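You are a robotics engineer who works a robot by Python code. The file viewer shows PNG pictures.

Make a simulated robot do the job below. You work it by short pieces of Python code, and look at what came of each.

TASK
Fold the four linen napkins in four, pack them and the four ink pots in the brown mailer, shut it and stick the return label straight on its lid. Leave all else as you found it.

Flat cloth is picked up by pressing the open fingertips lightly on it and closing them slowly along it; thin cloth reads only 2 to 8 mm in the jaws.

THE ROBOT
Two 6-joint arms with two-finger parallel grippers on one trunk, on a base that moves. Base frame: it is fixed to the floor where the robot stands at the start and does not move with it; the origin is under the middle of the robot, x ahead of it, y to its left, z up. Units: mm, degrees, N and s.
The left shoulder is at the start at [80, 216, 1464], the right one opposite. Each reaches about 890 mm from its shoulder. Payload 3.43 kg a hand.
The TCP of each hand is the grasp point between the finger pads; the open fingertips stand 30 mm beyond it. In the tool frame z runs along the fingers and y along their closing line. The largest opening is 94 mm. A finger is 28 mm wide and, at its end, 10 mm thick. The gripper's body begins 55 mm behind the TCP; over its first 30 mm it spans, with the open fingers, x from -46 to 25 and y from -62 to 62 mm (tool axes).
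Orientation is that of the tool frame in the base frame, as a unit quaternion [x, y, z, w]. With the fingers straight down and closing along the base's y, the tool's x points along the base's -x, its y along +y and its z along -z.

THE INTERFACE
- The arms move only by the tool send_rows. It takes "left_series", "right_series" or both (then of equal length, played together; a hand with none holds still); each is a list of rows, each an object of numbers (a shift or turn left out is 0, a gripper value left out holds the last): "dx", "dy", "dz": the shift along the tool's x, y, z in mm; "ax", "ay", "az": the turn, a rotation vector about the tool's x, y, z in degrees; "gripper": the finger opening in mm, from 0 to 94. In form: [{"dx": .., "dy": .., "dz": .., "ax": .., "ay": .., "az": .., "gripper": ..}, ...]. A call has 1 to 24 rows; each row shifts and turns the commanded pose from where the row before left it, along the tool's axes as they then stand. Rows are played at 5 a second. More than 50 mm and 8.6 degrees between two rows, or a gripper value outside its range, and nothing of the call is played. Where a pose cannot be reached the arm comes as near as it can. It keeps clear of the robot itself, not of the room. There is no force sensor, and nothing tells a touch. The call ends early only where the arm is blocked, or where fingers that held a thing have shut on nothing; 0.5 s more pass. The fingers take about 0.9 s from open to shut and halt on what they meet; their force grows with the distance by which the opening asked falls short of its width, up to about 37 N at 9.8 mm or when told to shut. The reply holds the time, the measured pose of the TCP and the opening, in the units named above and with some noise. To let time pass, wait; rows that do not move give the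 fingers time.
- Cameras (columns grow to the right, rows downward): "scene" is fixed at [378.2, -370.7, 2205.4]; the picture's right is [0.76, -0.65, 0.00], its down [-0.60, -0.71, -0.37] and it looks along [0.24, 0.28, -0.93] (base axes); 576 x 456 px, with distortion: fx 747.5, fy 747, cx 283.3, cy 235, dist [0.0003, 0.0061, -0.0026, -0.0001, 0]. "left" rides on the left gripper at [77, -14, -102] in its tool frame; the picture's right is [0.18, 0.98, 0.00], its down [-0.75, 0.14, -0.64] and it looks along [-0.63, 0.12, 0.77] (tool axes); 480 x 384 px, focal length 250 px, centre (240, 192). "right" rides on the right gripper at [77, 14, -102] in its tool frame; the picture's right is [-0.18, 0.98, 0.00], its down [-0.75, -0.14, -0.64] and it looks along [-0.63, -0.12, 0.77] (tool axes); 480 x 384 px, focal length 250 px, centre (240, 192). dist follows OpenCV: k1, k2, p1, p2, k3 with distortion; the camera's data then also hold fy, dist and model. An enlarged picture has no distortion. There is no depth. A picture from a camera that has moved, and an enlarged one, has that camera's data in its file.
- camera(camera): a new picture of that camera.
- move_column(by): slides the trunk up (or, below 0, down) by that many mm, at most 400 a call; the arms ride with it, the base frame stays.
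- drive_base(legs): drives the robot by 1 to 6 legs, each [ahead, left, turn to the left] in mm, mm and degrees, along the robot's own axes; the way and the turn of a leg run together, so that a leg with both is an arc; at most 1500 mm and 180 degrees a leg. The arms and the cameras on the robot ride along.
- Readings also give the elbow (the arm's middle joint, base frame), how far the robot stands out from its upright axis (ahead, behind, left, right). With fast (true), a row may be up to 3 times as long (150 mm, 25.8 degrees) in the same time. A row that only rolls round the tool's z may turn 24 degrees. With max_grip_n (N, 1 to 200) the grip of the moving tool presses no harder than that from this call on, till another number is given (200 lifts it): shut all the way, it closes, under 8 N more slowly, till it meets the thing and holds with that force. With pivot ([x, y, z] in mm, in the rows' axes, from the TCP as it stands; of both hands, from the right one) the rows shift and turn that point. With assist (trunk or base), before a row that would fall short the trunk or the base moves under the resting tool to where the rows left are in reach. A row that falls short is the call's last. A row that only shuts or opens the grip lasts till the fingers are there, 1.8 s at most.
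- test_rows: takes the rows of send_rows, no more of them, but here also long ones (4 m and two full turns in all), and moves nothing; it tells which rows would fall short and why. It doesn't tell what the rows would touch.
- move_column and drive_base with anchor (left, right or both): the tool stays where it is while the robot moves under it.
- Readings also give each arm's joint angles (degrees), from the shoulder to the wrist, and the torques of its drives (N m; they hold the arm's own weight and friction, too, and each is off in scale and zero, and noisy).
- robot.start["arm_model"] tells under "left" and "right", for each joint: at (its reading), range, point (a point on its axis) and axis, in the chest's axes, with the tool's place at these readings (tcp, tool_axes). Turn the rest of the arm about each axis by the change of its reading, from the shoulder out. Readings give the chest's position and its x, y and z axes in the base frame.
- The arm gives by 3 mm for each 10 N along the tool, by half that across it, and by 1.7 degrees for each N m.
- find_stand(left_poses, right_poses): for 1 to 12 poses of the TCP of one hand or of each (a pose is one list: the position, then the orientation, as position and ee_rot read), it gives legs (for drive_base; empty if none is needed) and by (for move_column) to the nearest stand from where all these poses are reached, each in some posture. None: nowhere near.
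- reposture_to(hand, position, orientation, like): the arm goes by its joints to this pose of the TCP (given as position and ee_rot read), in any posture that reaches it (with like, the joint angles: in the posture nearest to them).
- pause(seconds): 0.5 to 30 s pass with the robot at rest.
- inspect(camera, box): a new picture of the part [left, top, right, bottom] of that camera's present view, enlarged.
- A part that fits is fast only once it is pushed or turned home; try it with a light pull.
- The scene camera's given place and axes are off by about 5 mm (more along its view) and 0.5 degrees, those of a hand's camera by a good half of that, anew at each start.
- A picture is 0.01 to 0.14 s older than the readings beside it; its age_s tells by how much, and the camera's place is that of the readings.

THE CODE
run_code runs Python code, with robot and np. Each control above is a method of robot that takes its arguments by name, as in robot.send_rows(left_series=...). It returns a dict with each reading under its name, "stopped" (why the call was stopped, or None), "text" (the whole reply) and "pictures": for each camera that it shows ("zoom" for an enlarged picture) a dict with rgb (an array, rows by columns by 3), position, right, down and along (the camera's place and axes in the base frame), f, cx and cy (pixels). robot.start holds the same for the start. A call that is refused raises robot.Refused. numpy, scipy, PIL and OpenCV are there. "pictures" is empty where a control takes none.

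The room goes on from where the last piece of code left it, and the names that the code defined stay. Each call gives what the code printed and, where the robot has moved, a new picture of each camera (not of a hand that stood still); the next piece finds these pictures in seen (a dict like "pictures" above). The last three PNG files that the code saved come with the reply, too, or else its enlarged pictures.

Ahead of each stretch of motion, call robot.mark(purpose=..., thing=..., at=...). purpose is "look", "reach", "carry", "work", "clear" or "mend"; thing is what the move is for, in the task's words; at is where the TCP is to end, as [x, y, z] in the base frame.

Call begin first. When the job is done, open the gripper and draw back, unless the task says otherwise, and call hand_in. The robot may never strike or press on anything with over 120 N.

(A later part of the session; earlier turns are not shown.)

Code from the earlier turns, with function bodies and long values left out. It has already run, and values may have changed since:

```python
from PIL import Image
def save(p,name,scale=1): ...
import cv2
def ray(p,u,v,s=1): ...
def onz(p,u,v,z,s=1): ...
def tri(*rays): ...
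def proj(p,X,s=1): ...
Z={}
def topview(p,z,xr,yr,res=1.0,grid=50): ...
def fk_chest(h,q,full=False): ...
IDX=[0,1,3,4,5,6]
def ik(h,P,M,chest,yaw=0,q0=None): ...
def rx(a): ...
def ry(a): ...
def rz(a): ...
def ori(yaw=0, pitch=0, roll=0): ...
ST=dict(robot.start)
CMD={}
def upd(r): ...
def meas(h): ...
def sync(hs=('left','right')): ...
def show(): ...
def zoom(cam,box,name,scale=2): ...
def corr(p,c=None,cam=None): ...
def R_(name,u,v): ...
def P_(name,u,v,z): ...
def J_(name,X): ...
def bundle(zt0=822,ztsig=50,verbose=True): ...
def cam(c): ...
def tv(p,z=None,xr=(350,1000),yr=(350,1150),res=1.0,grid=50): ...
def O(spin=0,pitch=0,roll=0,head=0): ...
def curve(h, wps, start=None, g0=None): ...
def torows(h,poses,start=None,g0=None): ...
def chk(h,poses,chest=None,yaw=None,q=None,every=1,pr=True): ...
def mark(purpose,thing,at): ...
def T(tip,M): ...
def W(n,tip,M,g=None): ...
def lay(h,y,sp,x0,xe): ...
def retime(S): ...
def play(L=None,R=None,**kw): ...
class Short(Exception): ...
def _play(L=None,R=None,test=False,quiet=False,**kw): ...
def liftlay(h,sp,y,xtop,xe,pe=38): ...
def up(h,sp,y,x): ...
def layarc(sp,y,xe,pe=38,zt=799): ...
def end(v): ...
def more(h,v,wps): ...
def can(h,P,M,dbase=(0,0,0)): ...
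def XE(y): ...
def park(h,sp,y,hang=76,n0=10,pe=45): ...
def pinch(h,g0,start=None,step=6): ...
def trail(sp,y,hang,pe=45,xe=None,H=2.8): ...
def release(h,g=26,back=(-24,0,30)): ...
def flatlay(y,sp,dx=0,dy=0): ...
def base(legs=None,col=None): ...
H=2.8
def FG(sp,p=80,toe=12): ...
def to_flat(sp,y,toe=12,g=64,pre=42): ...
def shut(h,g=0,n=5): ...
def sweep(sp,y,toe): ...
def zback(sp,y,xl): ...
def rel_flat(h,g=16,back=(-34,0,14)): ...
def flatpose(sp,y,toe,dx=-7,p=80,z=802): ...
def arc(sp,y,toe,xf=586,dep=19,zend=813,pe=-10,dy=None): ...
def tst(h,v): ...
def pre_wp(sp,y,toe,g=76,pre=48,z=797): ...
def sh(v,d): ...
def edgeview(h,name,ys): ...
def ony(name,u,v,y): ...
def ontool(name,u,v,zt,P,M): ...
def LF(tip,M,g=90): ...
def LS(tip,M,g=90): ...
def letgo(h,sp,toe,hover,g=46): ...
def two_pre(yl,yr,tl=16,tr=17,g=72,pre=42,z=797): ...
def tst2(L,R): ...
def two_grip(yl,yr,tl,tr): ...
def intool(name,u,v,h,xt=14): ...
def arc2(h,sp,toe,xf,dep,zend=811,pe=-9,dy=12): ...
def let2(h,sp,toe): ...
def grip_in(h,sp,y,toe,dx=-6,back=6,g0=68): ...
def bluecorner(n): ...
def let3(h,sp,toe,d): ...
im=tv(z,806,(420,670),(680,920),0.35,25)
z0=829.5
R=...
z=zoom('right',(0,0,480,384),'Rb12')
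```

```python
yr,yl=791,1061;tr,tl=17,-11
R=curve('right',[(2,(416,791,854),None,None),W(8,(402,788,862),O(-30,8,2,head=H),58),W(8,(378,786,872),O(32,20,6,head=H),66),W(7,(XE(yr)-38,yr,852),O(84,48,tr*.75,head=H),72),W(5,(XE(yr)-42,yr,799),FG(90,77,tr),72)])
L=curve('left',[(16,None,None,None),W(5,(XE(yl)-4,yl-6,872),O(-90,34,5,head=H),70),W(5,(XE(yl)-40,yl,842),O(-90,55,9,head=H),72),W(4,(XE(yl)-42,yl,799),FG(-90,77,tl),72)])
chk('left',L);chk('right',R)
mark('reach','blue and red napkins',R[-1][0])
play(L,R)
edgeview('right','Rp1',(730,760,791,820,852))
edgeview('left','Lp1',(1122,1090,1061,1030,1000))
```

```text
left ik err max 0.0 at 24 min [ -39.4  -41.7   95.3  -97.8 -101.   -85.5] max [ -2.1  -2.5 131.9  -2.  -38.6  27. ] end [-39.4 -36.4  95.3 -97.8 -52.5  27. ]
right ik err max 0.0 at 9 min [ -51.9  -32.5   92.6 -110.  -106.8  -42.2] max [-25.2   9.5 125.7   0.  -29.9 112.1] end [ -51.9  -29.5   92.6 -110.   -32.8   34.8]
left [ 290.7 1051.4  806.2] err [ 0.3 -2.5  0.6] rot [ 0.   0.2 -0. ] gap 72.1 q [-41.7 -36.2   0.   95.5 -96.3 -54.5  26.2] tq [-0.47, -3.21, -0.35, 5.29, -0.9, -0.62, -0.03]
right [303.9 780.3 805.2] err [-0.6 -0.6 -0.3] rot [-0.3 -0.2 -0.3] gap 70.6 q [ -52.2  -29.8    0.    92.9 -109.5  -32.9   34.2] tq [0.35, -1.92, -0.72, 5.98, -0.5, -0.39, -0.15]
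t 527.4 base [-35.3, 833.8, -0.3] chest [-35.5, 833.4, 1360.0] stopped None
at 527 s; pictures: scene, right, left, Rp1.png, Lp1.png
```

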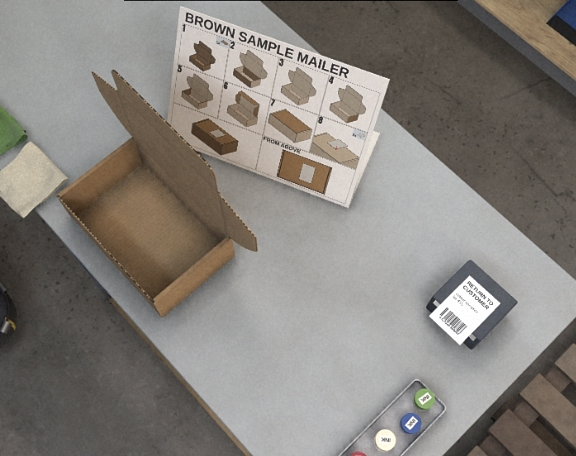

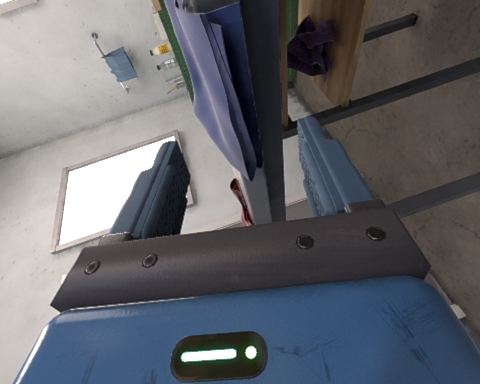

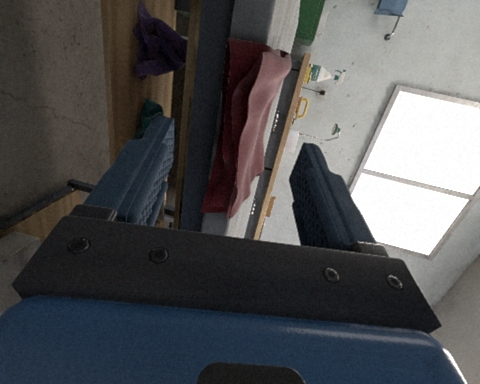

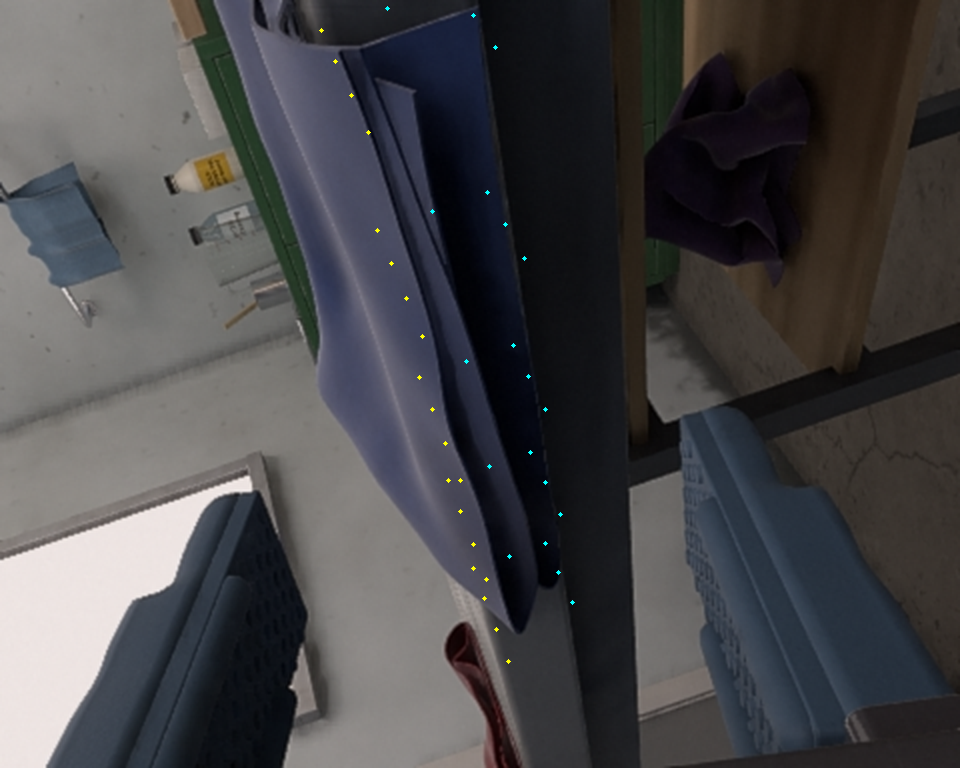

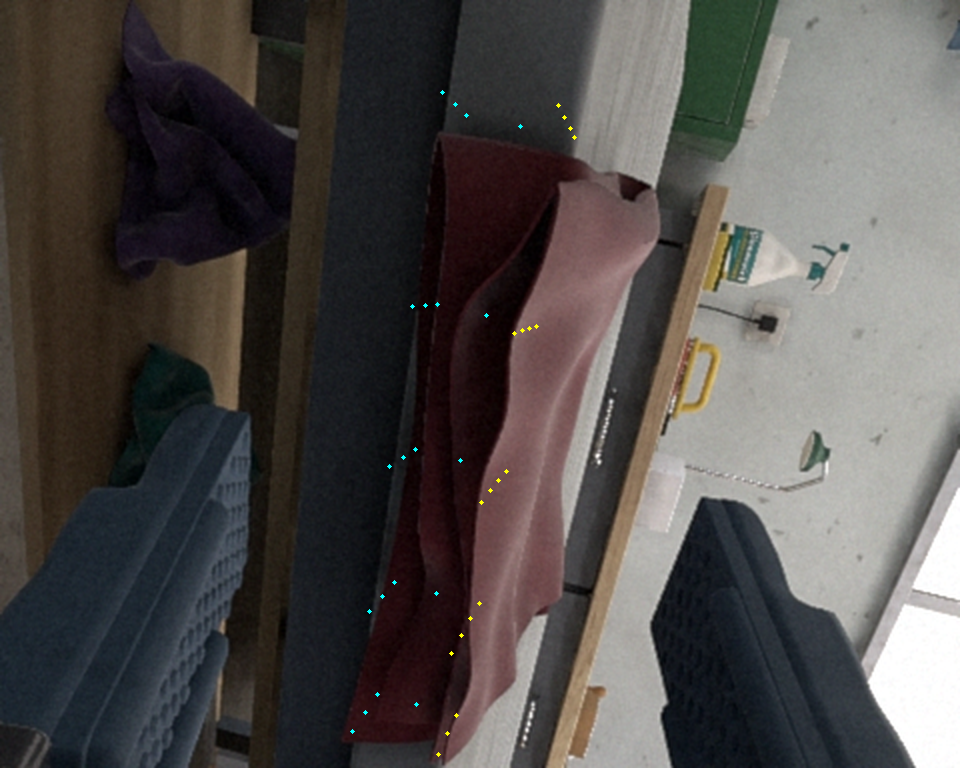

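```python
L=grip_in('left',-90,yl+2,tl,-6,3);R=grip_in('right',90,yr,tr,-6.5,3)
mark('reach','blue and red napkins',R[-1][0])
play(L,R)
z=zoom('right',(140,20,340,180),'Rp2');z=zoom('left',(140,20,340,180),'Lp2')
```

```text
left [ 323.1 1053.8  807.1] err [ 0.1 -2.1  1. ] rot [ 0.1  0.1 -0.4] gap 3.7 q [ -27.9  -32.3    0.    92.1 -108.3  -44.2   31.9] tq [-1.46, -0.76, -0.38, 5.08, -0.55, -0.65, 0.07]
right [336.7 780.7 806.5] err [-0.  -0.2  0.5] rot [ 0.4 -0.1 -0.1] gap 3.7 q [ -42.2  -26.     0.    88.7 -127.2  -27.5   47.1] tq [-0.19, -1.08, -0.68, 4.36, -0.23, -0.22, -0.05]
t 531.4 base [-35.3, 833.8, -0.3] chest [-36.2, 833.3, 1359.9] stopped None
at 532 s; pictures: scene, right, left, Rp2.png, Lp2.png
```

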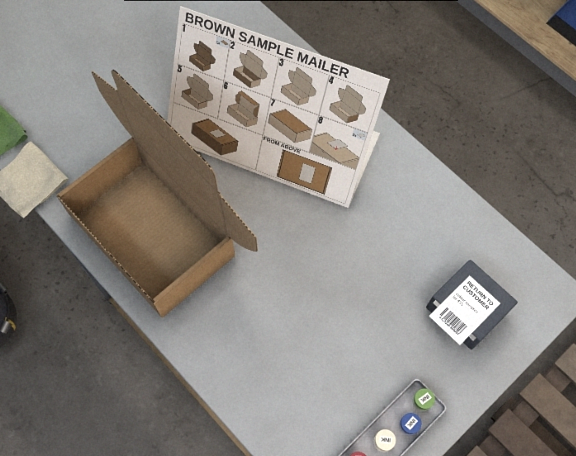

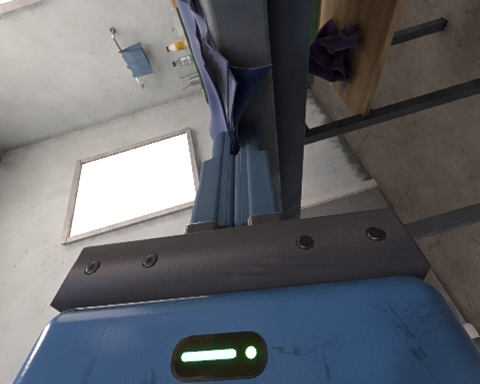

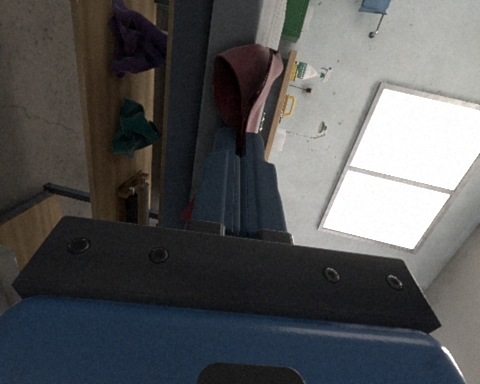

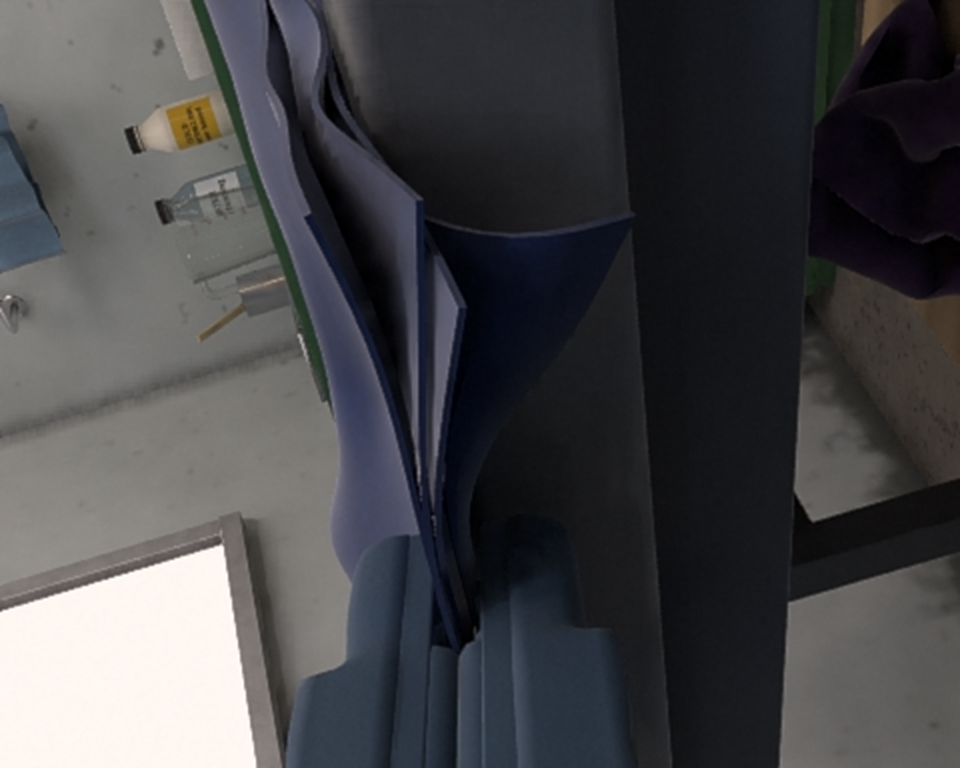

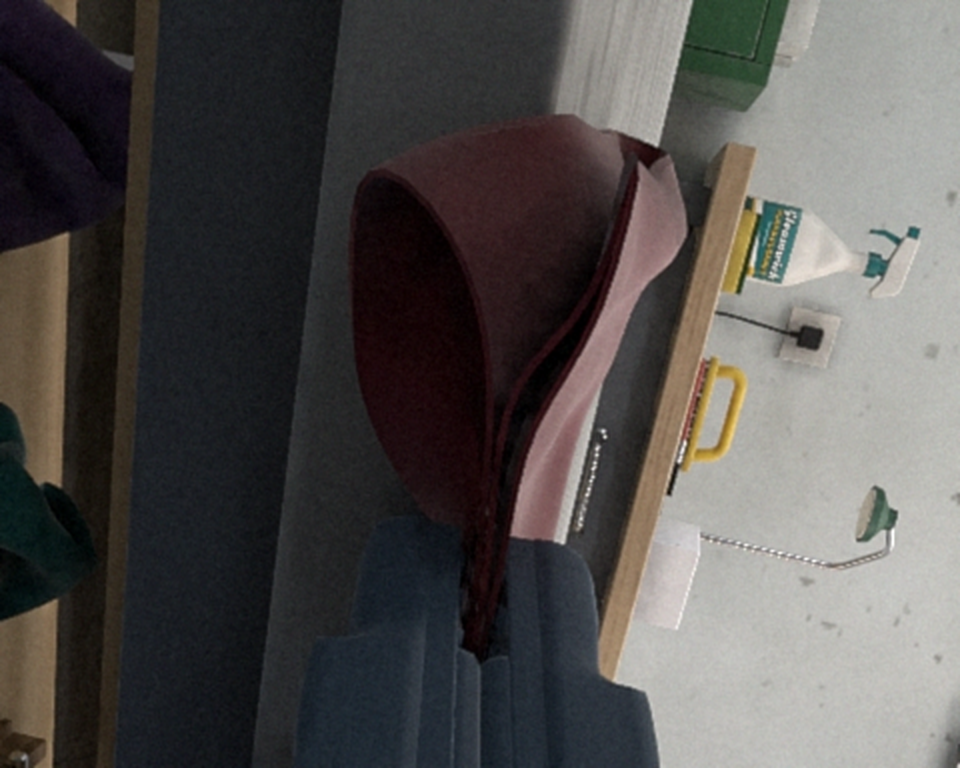

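```python
R=curve('right',[W(4,(XE(791)+12,789,856),O(90,62,17,head=H)),W(5,(425,765,935),O(90,44,17,head=H)),W(6,(440,690,1030),O(90,38,17,head=H))])
L=curve('left',[W(4,(XE(1061)+12,1061,856),O(-90,62,11,head=H)),W(5,(415,1045,930),O(-90,44,11,head=H)),W(6,(430,965,985),O(-90,38,11,head=H))])
chk('left',L);chk('right',R)
mark('carry','blue and red napkins',(440-18,690-384-9,1053))
play(L,R,quiet=True)
base(legs=[[0,-384,0]])
z=zoom('right',(0,0,480,384),'Rp3');z=zoom('left',(0,0,480,384),'Lp3');z=zoom('scene',(0,60,290,330),'Sp3')
```

```text
left ik err max 0.0 at 11 min [-28.6 -35.4  99.3 -98.9 -99.4 -70.2] max [-14.5  -4.2 134.5 -23.8 -34.7  19.6] end [-28.6  -4.2 133.1 -29.1 -99.4 -67.1]
right ik err max 0.0 at 1 min [ -40.1  -28.7   96.  -109.3 -100.1  -89.3] max [  0.3  -2.4 140.2  19.4 -16.   29.6] end [   0.3   -2.4  140.2   19.4 -100.1  -89.3]
drive None
left [ 411.4  580.4 1009.2] err [0. 0. 0.] rot [0. 0. 0.] gap 3.7 q [-29.   -3.9   0.  133.1 -29.3 -99.8 -67. ] tq [-0.52, 7.62, -0.34, 5.17, -0.44, 0.51, -0.02]
right [ 422.   303.9 1051.4] err [0. 0. 0.] rot [0. 0. 0.] gap 3.7 q [   0.7   -2.5    0.   140.2   19.7 -100.1  -89.5] tq [-0.44, 6.13, -0.67, 5.17, 0.35, 0.87, -0.08]
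t 538.3 base [-34.2, 462.1, -0.0] chest [-36.9, 456.3, 1359.9] stopped None
at 539 s; pictures: scene, right, left, Rp3.png, Lp3.png, Sp3.png
```

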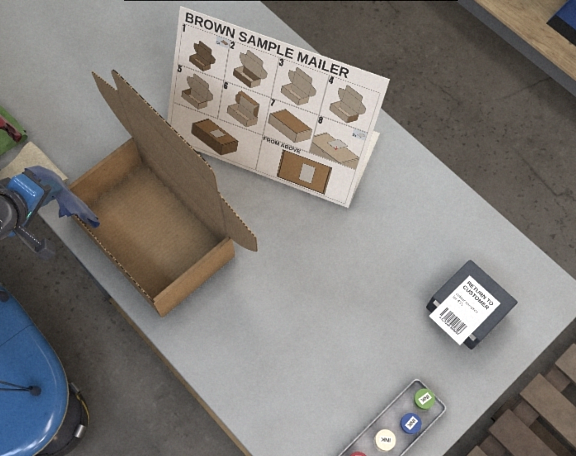

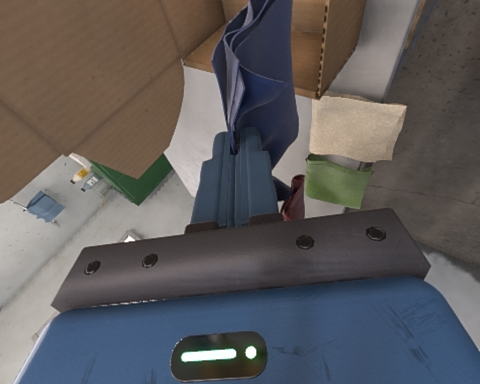

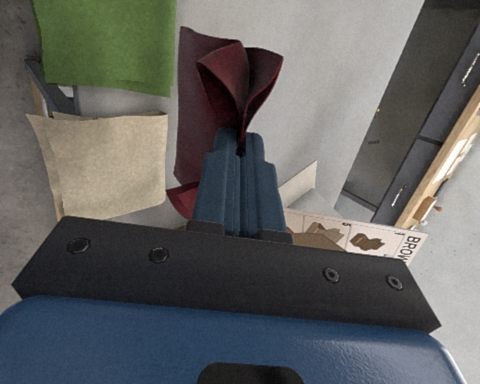

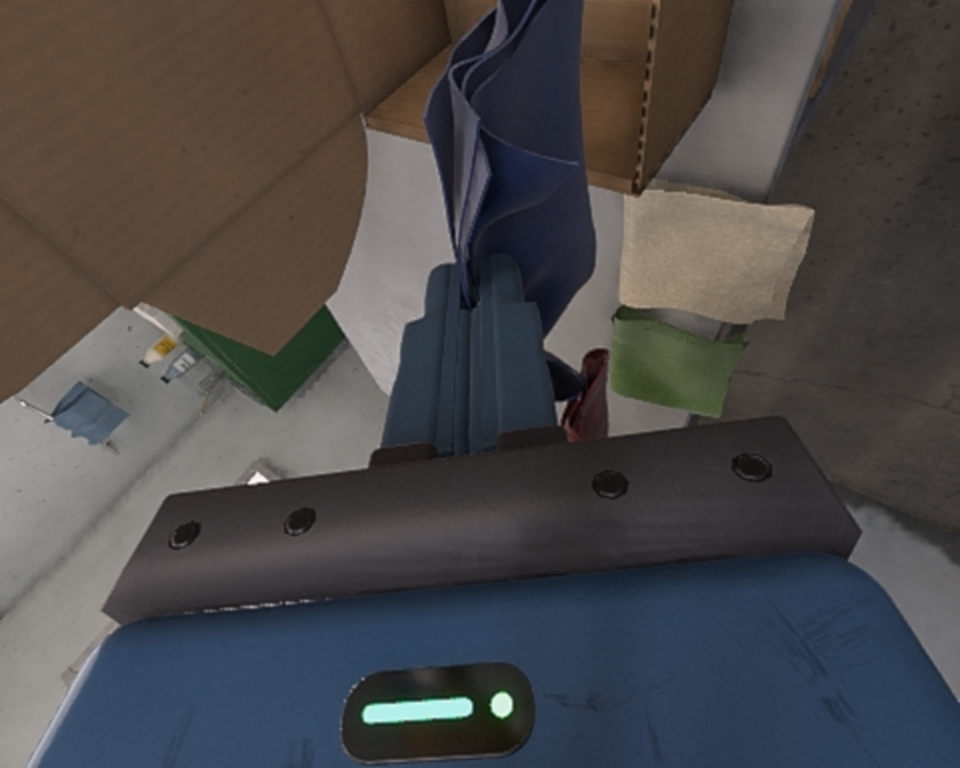

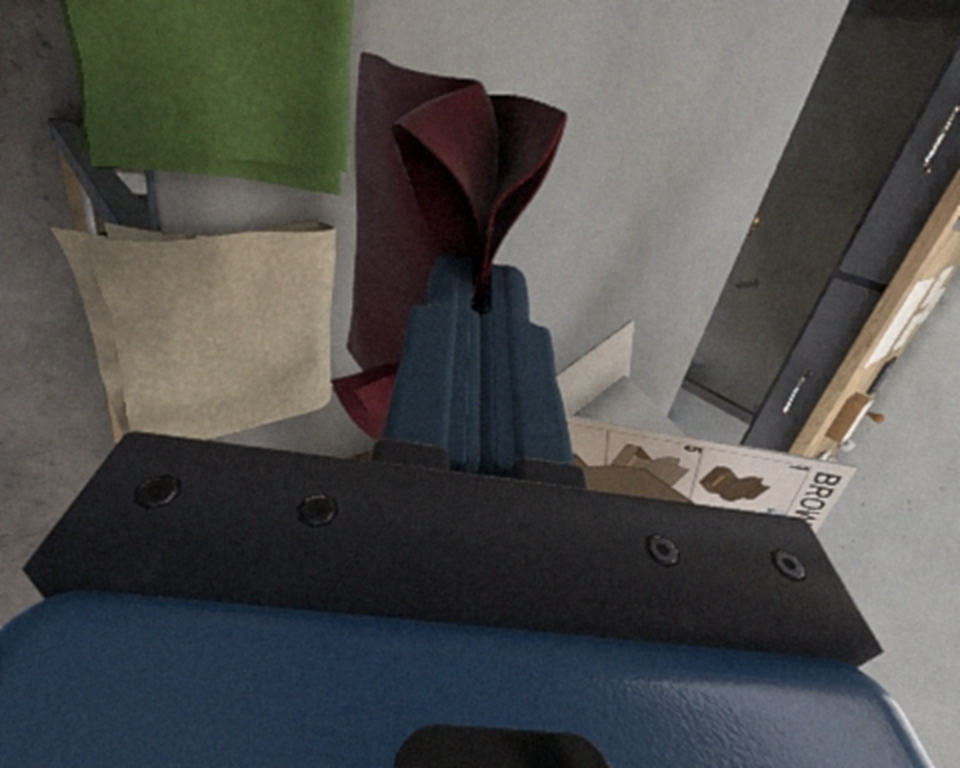

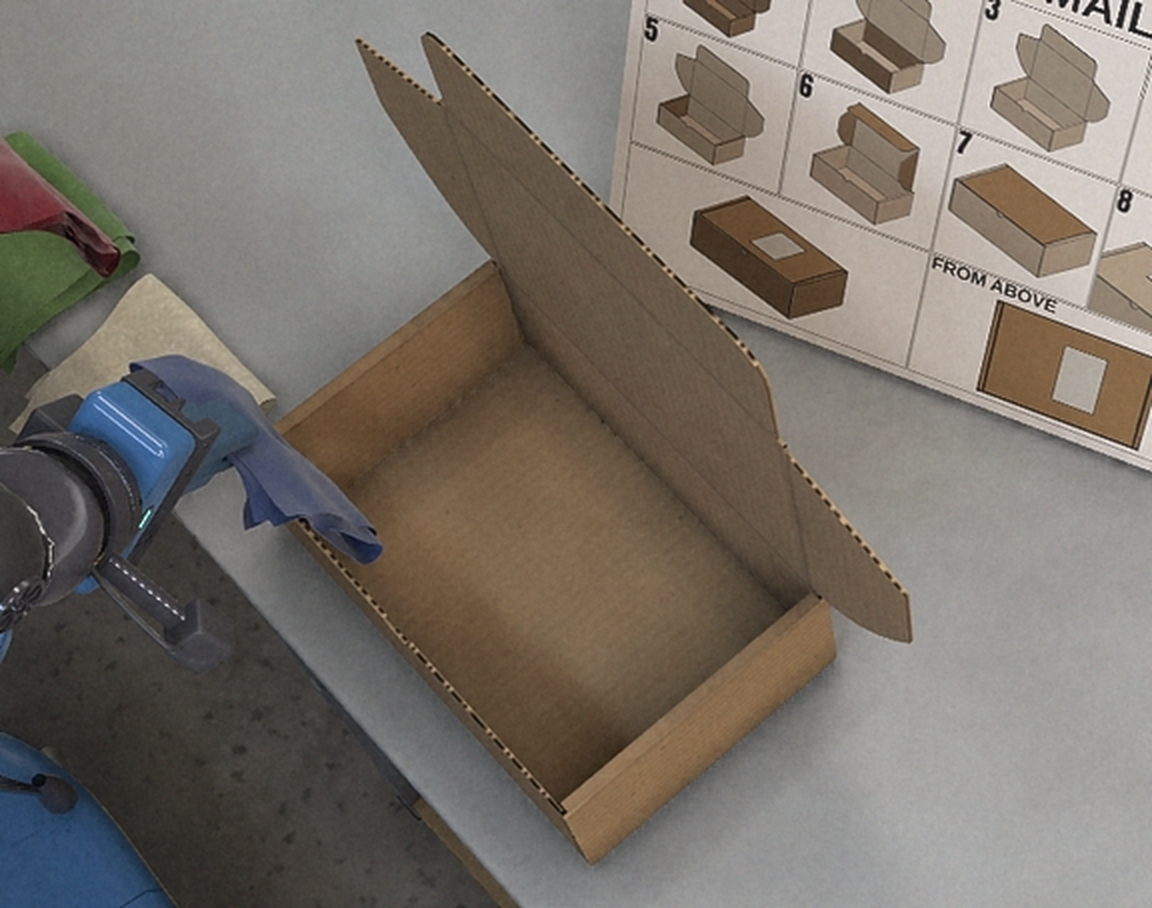

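```python
r=robot.camera(camera='scene');print([k for k in r][:30])
print(tri(R_('Lp3',350,350),R_('Sp3',110,272)))
for z in (925,932,940): print(z,P_('Lp3',365,55,z-45),P_('Sp3',372,558,z))
print(Z['Lp3']['position'],Z['Rp3']['position'])
for h in CMD: P,M=CMD[h];print(h,P+30*M[:,2],P+M@np.array([77,-14 if h=='left' else 14,-102]))
```

```text
['stopped', 'text', 'taken', 'pictures']
(array([447.4, 527.5, 889.8]), array([1.5, 1.5]))
925 [442.7 649.9 880. ] [460.6 258.4 925. ]
932 [438.9 649.4 887. ] [460.2 255.  932. ]
940 [434.6 648.8 895. ] [459.7 251.1 940. ]
[ 326.6  635.2 1090.3] [ 370.3  201.3 1101.8]
left [429.2 587.1 986. ] [ 327.   632.2 1091.2]
right [ 439.2  313.6 1028.8] [ 370.1  197.5 1101.5]
at 539 s; pictures: none, as the robot has not moved
```

```python
upd(robot.pause(seconds=0.5));sync();show()
HB=2.9;BU=np.array([np.cos(np.radians(HB)),np.sin(np.radians(HB)),0]);BV=np.array([BU[1],-BU[0],0])
def BX(u,v,z): return np.array([443,366.5,0])+u*BU+v*BV+[0,0,z]
def layw(sp,roll,v,dz=0,zend=823):
    pts=[(4,146,945+dz,38),(3,147,901+dz,35),(3,128,880+dz,27),(3,100,857+dz*.9,14),(3,78,zend+11,3),(2,67,zend,-2)]
    return [W(n,BX(u,v,z),O(sp,p,roll,head=HB)) for n,u,z,p in pts]
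R=curve('right',[W(4,BX(100,76,1015),O(90,38,17,head=HB))]+layw(90,17,80))
chk('right',R)
mark('carry','blue napkin',R[-1][0])
play(None,R)
z=zoom('right',(0,0,480,384),'Rp4');z=zoom('scene',(50,120,200,280),'Sp4')
```

```text
left [ 411.4  583.2 1008.9] err [0. 0. 0.] rot [0. 0. 0.] gap 3.7 q [-29.   -3.9   0.  133.1 -29.2 -99.8 -67. ] tq [-1.62, 7.98, -0.39, 5.72, -0.47, 0.62, 0.06]
right [ 422.   306.8 1051.8] err [0. 0. 0.] rot [0. 0. 0.] gap 3.7 q [   0.6   -2.5    0.   140.2   19.6 -100.1  -89.5] tq [-0.16, 6.34, -0.67, 5.18, 0.3, 0.86, -0.09]
t 539.4 base [-38.0, 457.8, 0.1] chest [-36.8, 459.8, 1359.9] stopped None
right ik err max 0.0 at 1 min [   2.3    2.    78.3   17.1 -102.2 -100.5] max [  3.9  20.7 134.7  21.2 -77.1 -90.8] end [   2.8   20.7   78.3   17.1 -102.2  -92.1]
left [ 411.4  583.5 1008.9] err [0.  0.3 0. ] rot [ 0.  -0.2 -0.1] gap 3.7 q [-29.   -3.9   0.  133.1 -29.2 -99.8 -67. ] tq [-0.82, 8.17, -0.28, 4.83, -0.43, 0.53, -0.04]
right [515.5 280.7 851.7] err [ 0.1 -0.6  0. ] rot [-0.2  0.2  0.2] gap 3.7 q [   2.5   21.     0.    78.    16.9 -102.3  -92. ] tq [0.1, 13.96, -0.68, 5.57, 0.31, 0.01, -0.09]
t 545.0 base [-38.0, 457.8, 0.1] chest [-36.8, 460.2, 1359.9] stopped None
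at 545 s; pictures: scene, right, Rp4.png, Sp4.png
```

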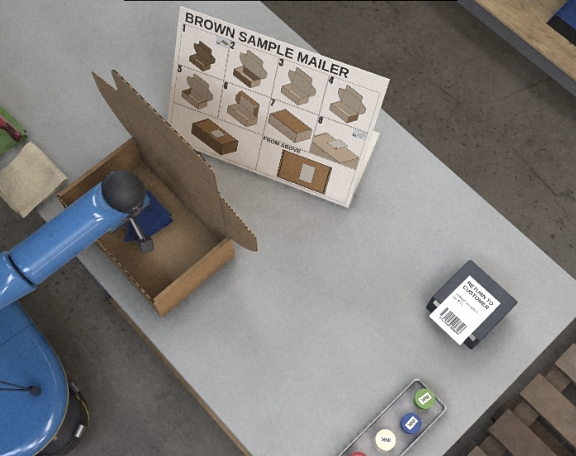

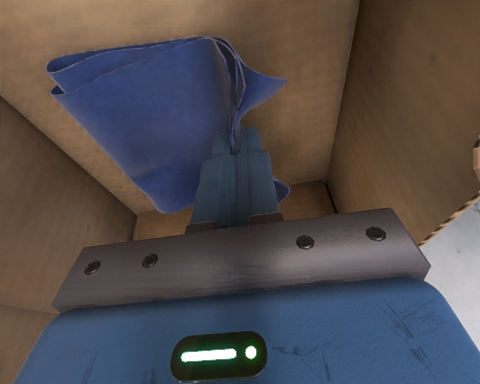

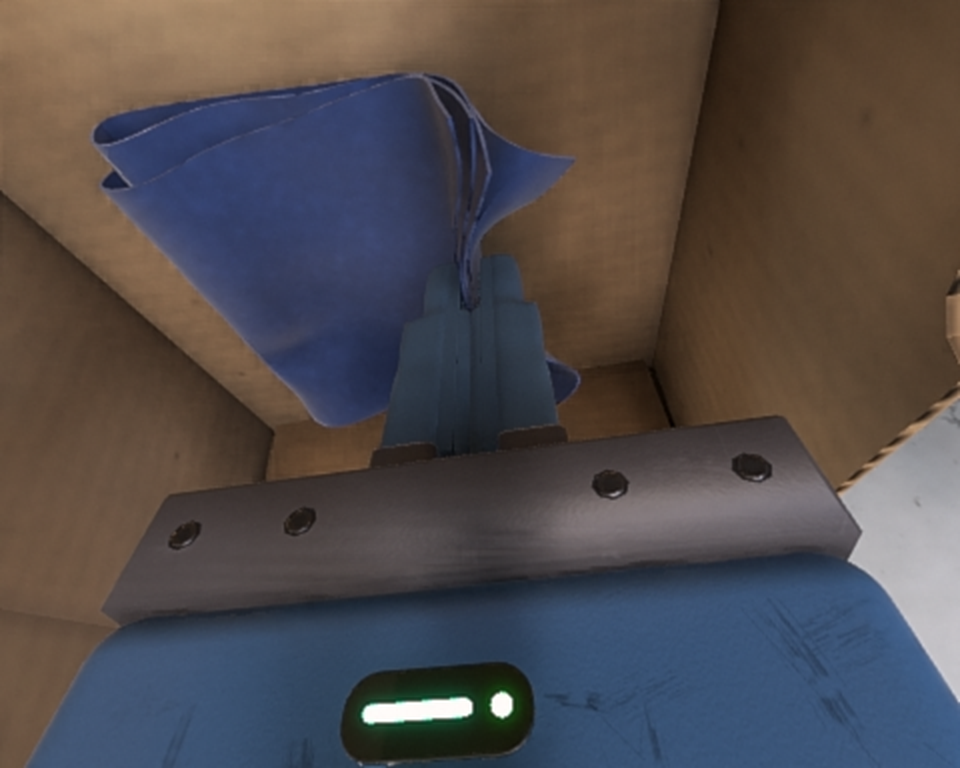

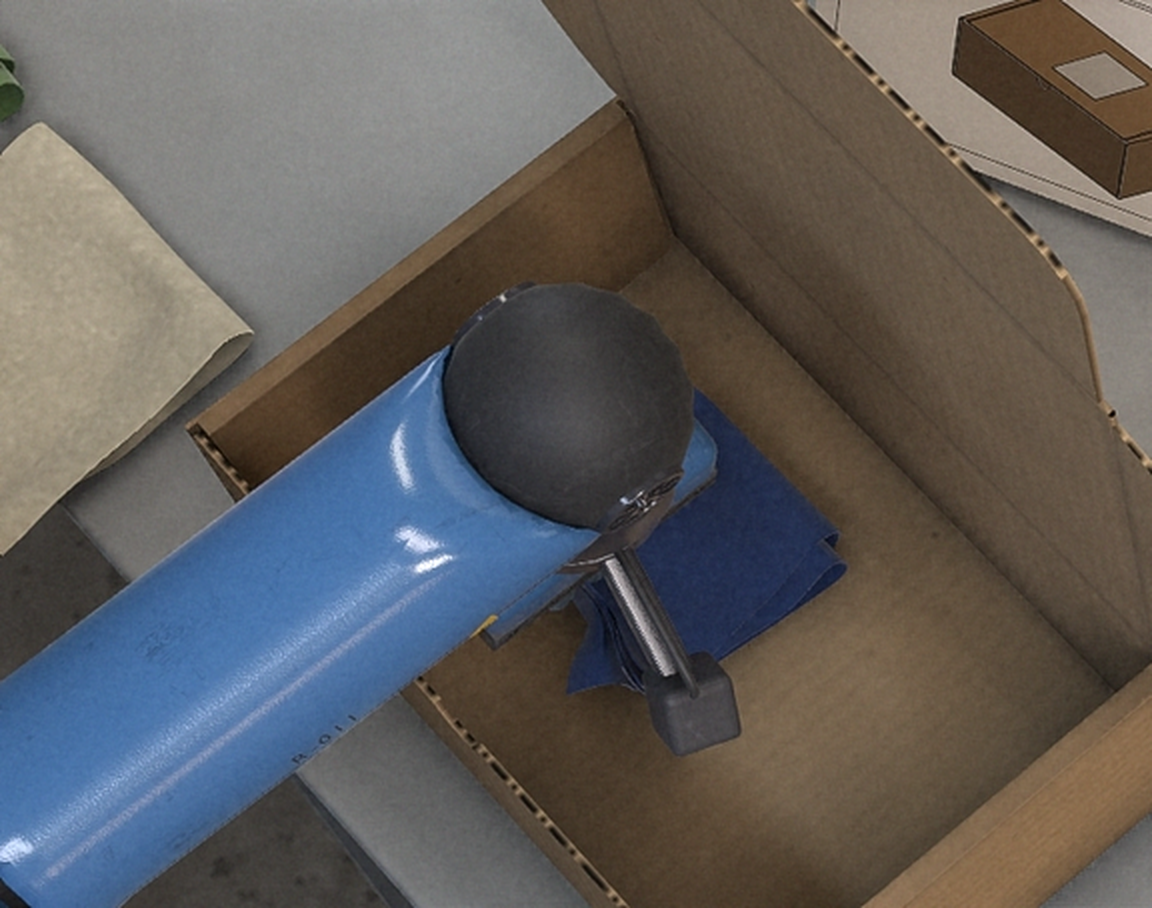

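```python
def boxrel(h,sp,roll,v):
    P,M=CMD[h];z=(P+30*M[:,2])[2]
    w=[(P+[0,0,0.3],M,14.),(P+[0,0,0.6],M,28.),(P+[0,0,1.5],M,40.),(P+[-1,0,4],M,44.)]
    return more(h,w,[W(2,BX(60,v,z+16),O(sp,-2,roll,head=HB),44),W(2,BX(48,v,z+32),O(sp,0,roll*.9,head=HB),44),W(4,BX(52,v+10,945),O(sp,14,roll*.6,head=HB),50)])
R=boxrel('right',90,17,80)
R=more('right',R,[W(7,BX(30,230,990),O(50,26,4,head=HB),60),W(7,(470,-10,985),O(0,26,0),62)])
L=curve('left',[(14,None,None,None),W(5,(440,480,1020),O(-90,38,11,head=HB)),W(7,BX(100,72,1020),O(-90,38,11,head=HB))])
chk('left',L);chk('right',R)
mark('clear','blue napkin',R[-1][0])
play(L,R)
z=zoom('left',(0,0,480,384),'Lp5');z=zoom('scene',(50,120,200,280),'Sp5')
```

```text
left ik err max 0.0 at 19 min [ -49.7   -3.7   75.3  -38.3 -109.4  -67. ] max [-29.3  39.3 132.8 -29.3 -97.2 -44.2] end [-49.7  39.3  75.3 -36.9 -97.2 -44.2]
right ik err max 0.0 at 5 min [   1.5   10.9   78.3   12.1 -112.3  -92.2] max [  38.3   20.8  122.    17.4 -102.2  -30.2] end [  38.3   17.1  112.    16.5 -107.4  -30.2]
left [ 529.4  291.6 1043.3] err [ 0.7 -1.4  0.1] rot [-0.  -0.1  0.1] gap 3.7 q [-49.5  39.4   0.   75.3 -36.9 -97.3 -44.3] tq [-0.51, 20.55, -0.14, 6.37, -0.52, 0.24, -0.05]
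right [ 456.8  -10.1 1011.7] err [-0.  -0.1 -0.3] rot [ 0.2 -0.1 -0.1] gap 61.9 q [  37.9   17.     0.   112.1   16.3 -107.2  -30.1] tq [-0.29, 12.13, -0.7, 5.53, 0.28, 0.56, -0.1]
t 554.0 base [-37.9, 457.7, 0.1] chest [-36.8, 460.1, 1359.9] stopped None
at 554 s; pictures: scene, right, left, Lp5.png, Sp5.png
```

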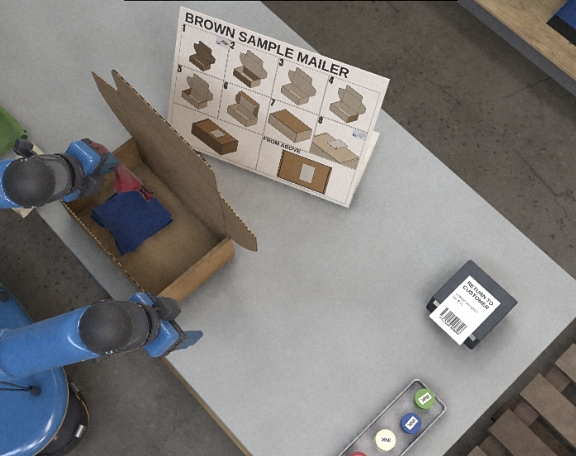

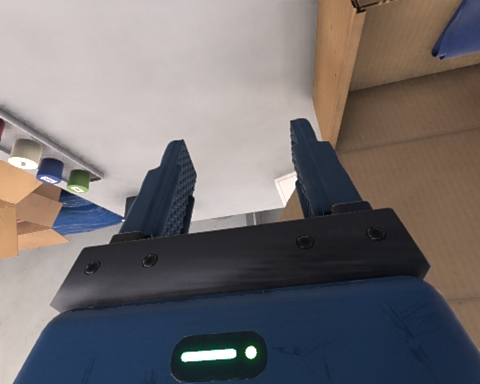

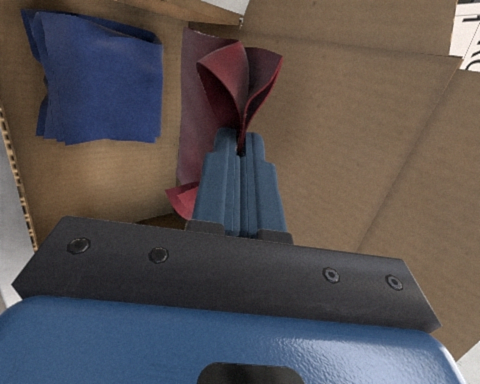

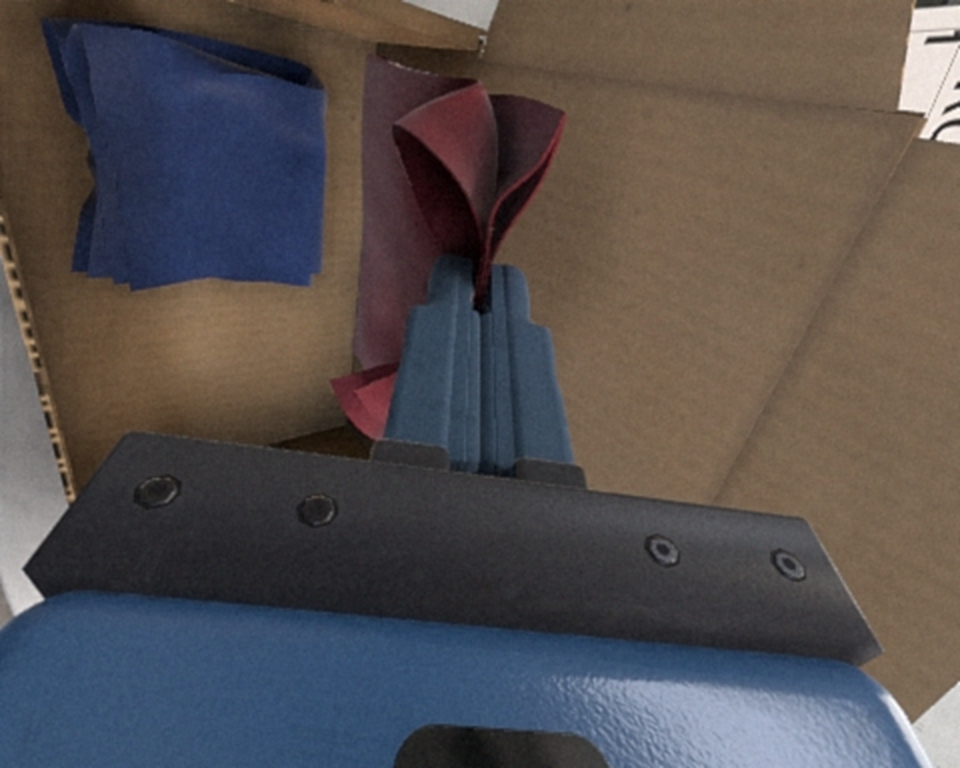

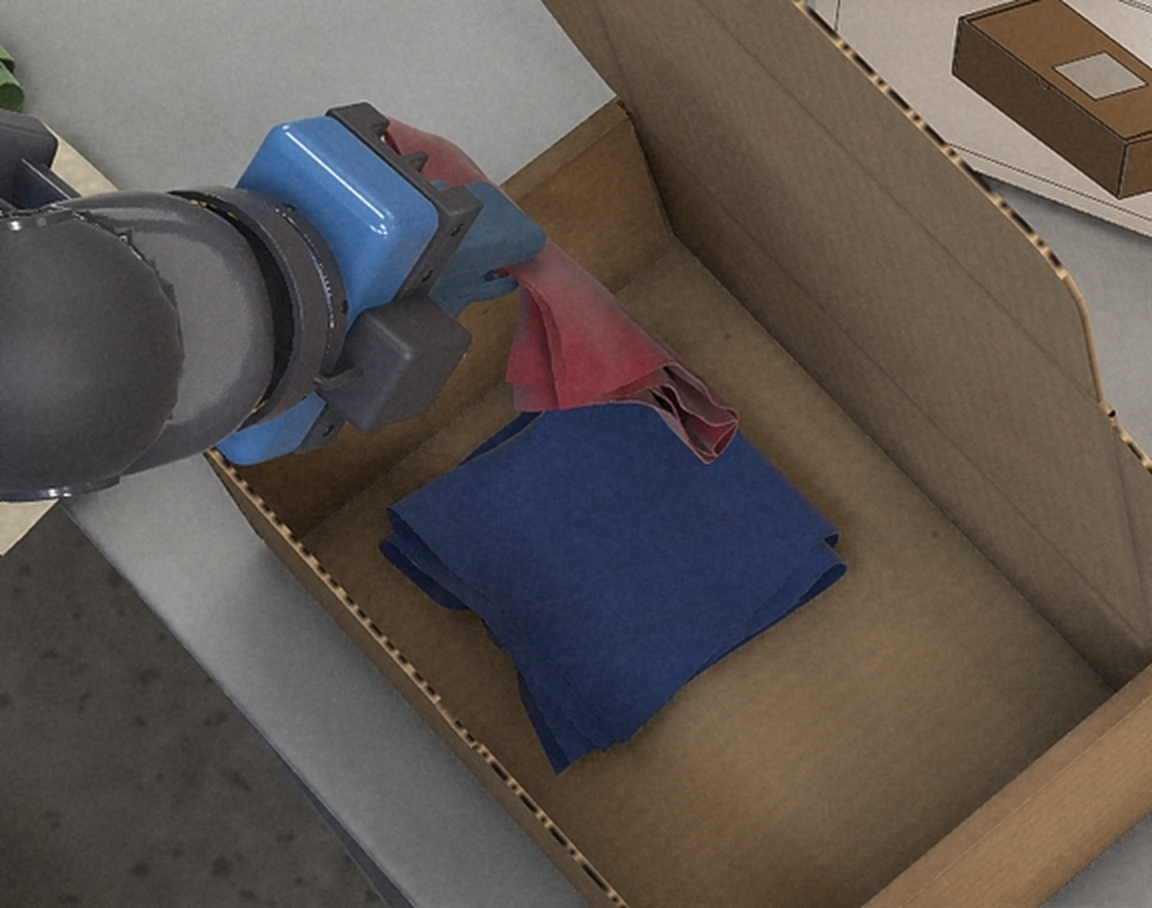

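```python
def boxtop(name,z,out='t.png'):
    im=tv(Z[name],z,(420,660),(60,400),0.35,0)
    pts=[BX(0,0,z),BX(182,0,z),BX(182,281,z),BX(0,281,z)]
    q=np.array([[(400-p[1])/0.35,(660-p[0])/0.35] for p in pts]).astype(np.int32);cv2.polylines(im,[q],True,(255,255,0),1)
    for u in range(0,181,20):
        for v in range(0,281,20):
            p=BX(u,v,z);cv2.circle(im,(int((400-p[1])/0.35),int((660-p[0])/0.35)),2 if (u%100==0 and v%100==0) else 1,(255,255,255),-1)
    Image.fromarray(im).save(out)
boxtop('Sp5',805)
z=zoom('left',(0,0,180,150),'Lp5b')
```

```text
at 554 s; pictures: t.png, Lp5b.png
```

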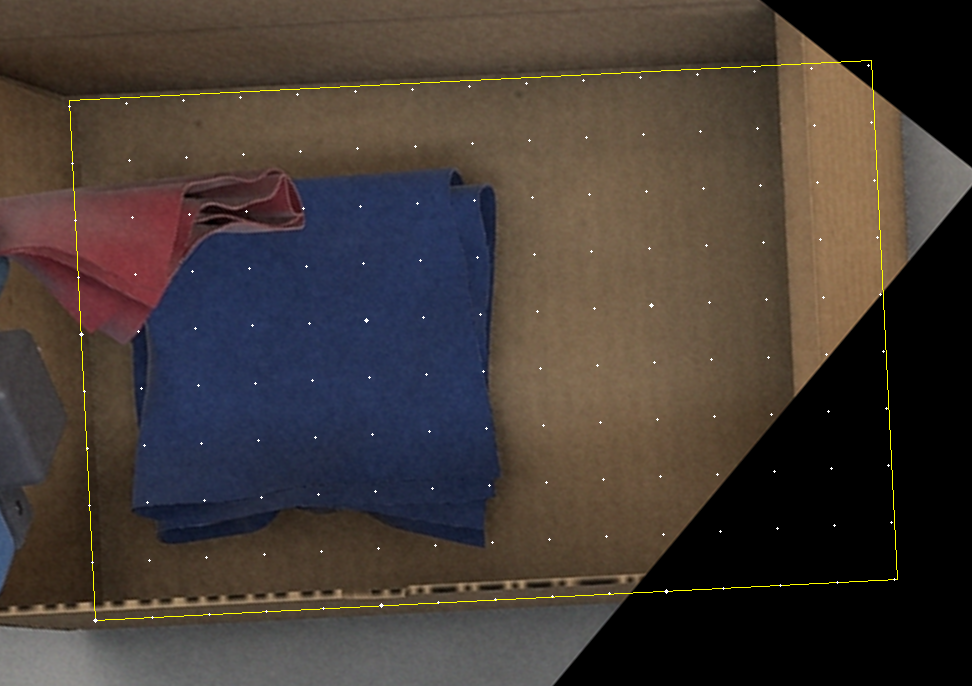

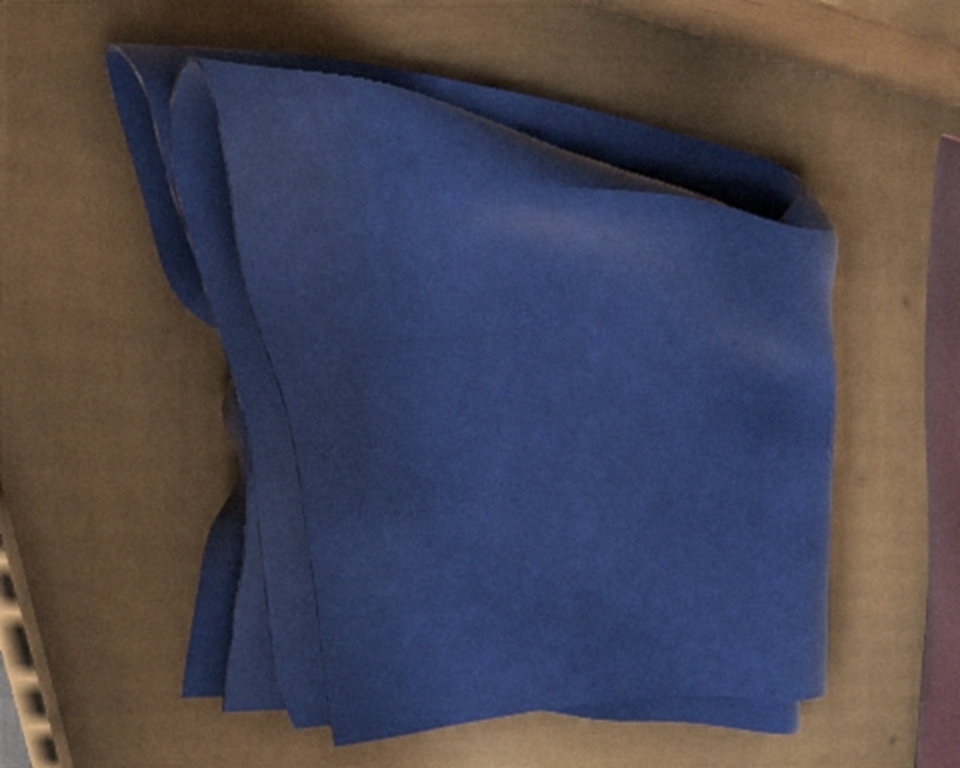

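```python
def layw2(sp,roll,v,ztop,ue=60):
    # ztop: height of what the crease lands on
    pts=[(4,ue+73,ztop+142,38),(3,ue+74,ztop+99,33),(3,ue+57,ztop+79,24),(3,ue+32,ztop+55,11),(3,ue+10,ztop+32,1),(2,ue,ztop+21,-3)]
    return [W(n,BX(u,v,z),O(sp,p,roll,head=HB)) for n,u,z,p in pts]
L=curve('left',layw2(-90,11,78,813,61))
chk('left',L)
mark('carry','red napkin',L[-1][0])
play(L)
z=zoom('left',(0,0,480,384),'Lp6');z=zoom('scene',(50,120,200,280),'Sp6')
```

```text
left ik err max 17.1 at 17 min [-48.9  40.1  12.5 -36.4 -93.7 -44.3] max [-41.9  60.8  70.7  -5.7 -76.1 -35.7] end [-41.9  59.2  12.5  -5.7 -78.2 -44.3]
Traceback (most recent call last):
  File "code166", line 8, in <module>
    play(L)
    ~~~~^^^
  File "code22", line 19, in play
    return _play(S.get('left'),S.get('right'),**kw)
  File "code24", line 15, in _play
    if 'every row is in reach' not in t: raise Short('not sent (rows %d-%d): '%(a,b)+t)
                                         ^^^^^^^^^^^^^^^^^^^^^^^^^^^^^^^^^^^^^^^^^^^^^^
Short: not sent (rows 0-18): left hand would fall short: row 15, 16, 17, 18 (row 15: the arm is stretched; short by 8.0 mm and 3.0 degrees; the last pose is in reach with the trunk moved by -100.0 mm; with assist the robot looks for a place from which the rows are in reach)
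at 554 s; pictures: scene
```

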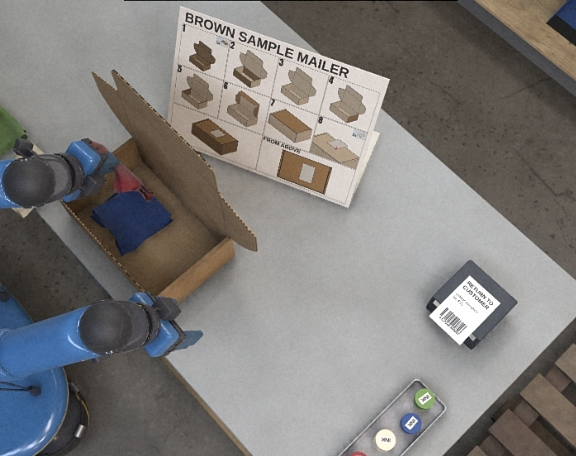

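```python
mark('carry','red napkin',BX(61,78,863))
base(legs=[[0,-40,0]])
upd(robot.pause(seconds=0.5));sync()
w=layw2(-90,11,78,813,61);w[0]=(5,)+w[0][1:]
L=curve('left',w)
chk('left',L)
play(L)
z=zoom('left',(0,0,480,384),'Lp6');z=zoom('scene',(50,120,200,280),'Sp6')
```

```text
drive None
left [ 529.3  248.2 1042.7] err [0. 0. 0.] rot [0. 0. 0.] gap 3.7 q [-49.5  39.4   0.   75.3 -36.9 -97.3 -44.3] tq [-0.65, 21.53, -0.22, 5.42, -0.72, 0.28, 0.05]
right [ 456.9  -53.6 1010. ] err [0. 0. 0.] rot [0. 0. 0.] gap 61.9 q [  37.9   17.     0.   112.    16.3 -107.1  -30.1] tq [-0.24, 12.62, -0.72, 5.38, 0.41, 0.5, -0.08]
t 555.8 base [-36.4, 421.1, -0.1] chest [-36.7, 416.0, 1359.9] stopped None
left ik err max 0.2 at 18 min [-48.1  36.   12.5 -36.2 -95.2 -47. ] max [-39.   58.5  74.5  -6.3 -80.7 -41. ] end [-39.   58.5  12.5  -6.3 -80.7 -46.8]
left [509.9 286.5 864. ] err [0.2 0.5 0.6] rot [-0.3  0.   0.1] gap 3.7 q [-38.9  54.4   0.   21.4  -6.4 -85.2 -47.4] tq [-1.36, 23.33, -0.39, 6.37, -0.05, -0.38, 0.12]
right [ 457.1  -50.6 1011.3] err [ 0.  -0.6 -0.4] rot [0. 0. 0.] gap 61.9 q [  37.9   17.     0.   112.    16.3 -107.1  -30.1] tq [-0.16, 12.57, -0.74, 5.58, 0.29, 0.55, -0.06]
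t 561.7 base [-36.4, 421.6, 0.0] chest [-36.8, 419.6, 1359.9] stopped None
at 563 s; pictures: scene, right, left, Lp6.png, Sp6.png
```

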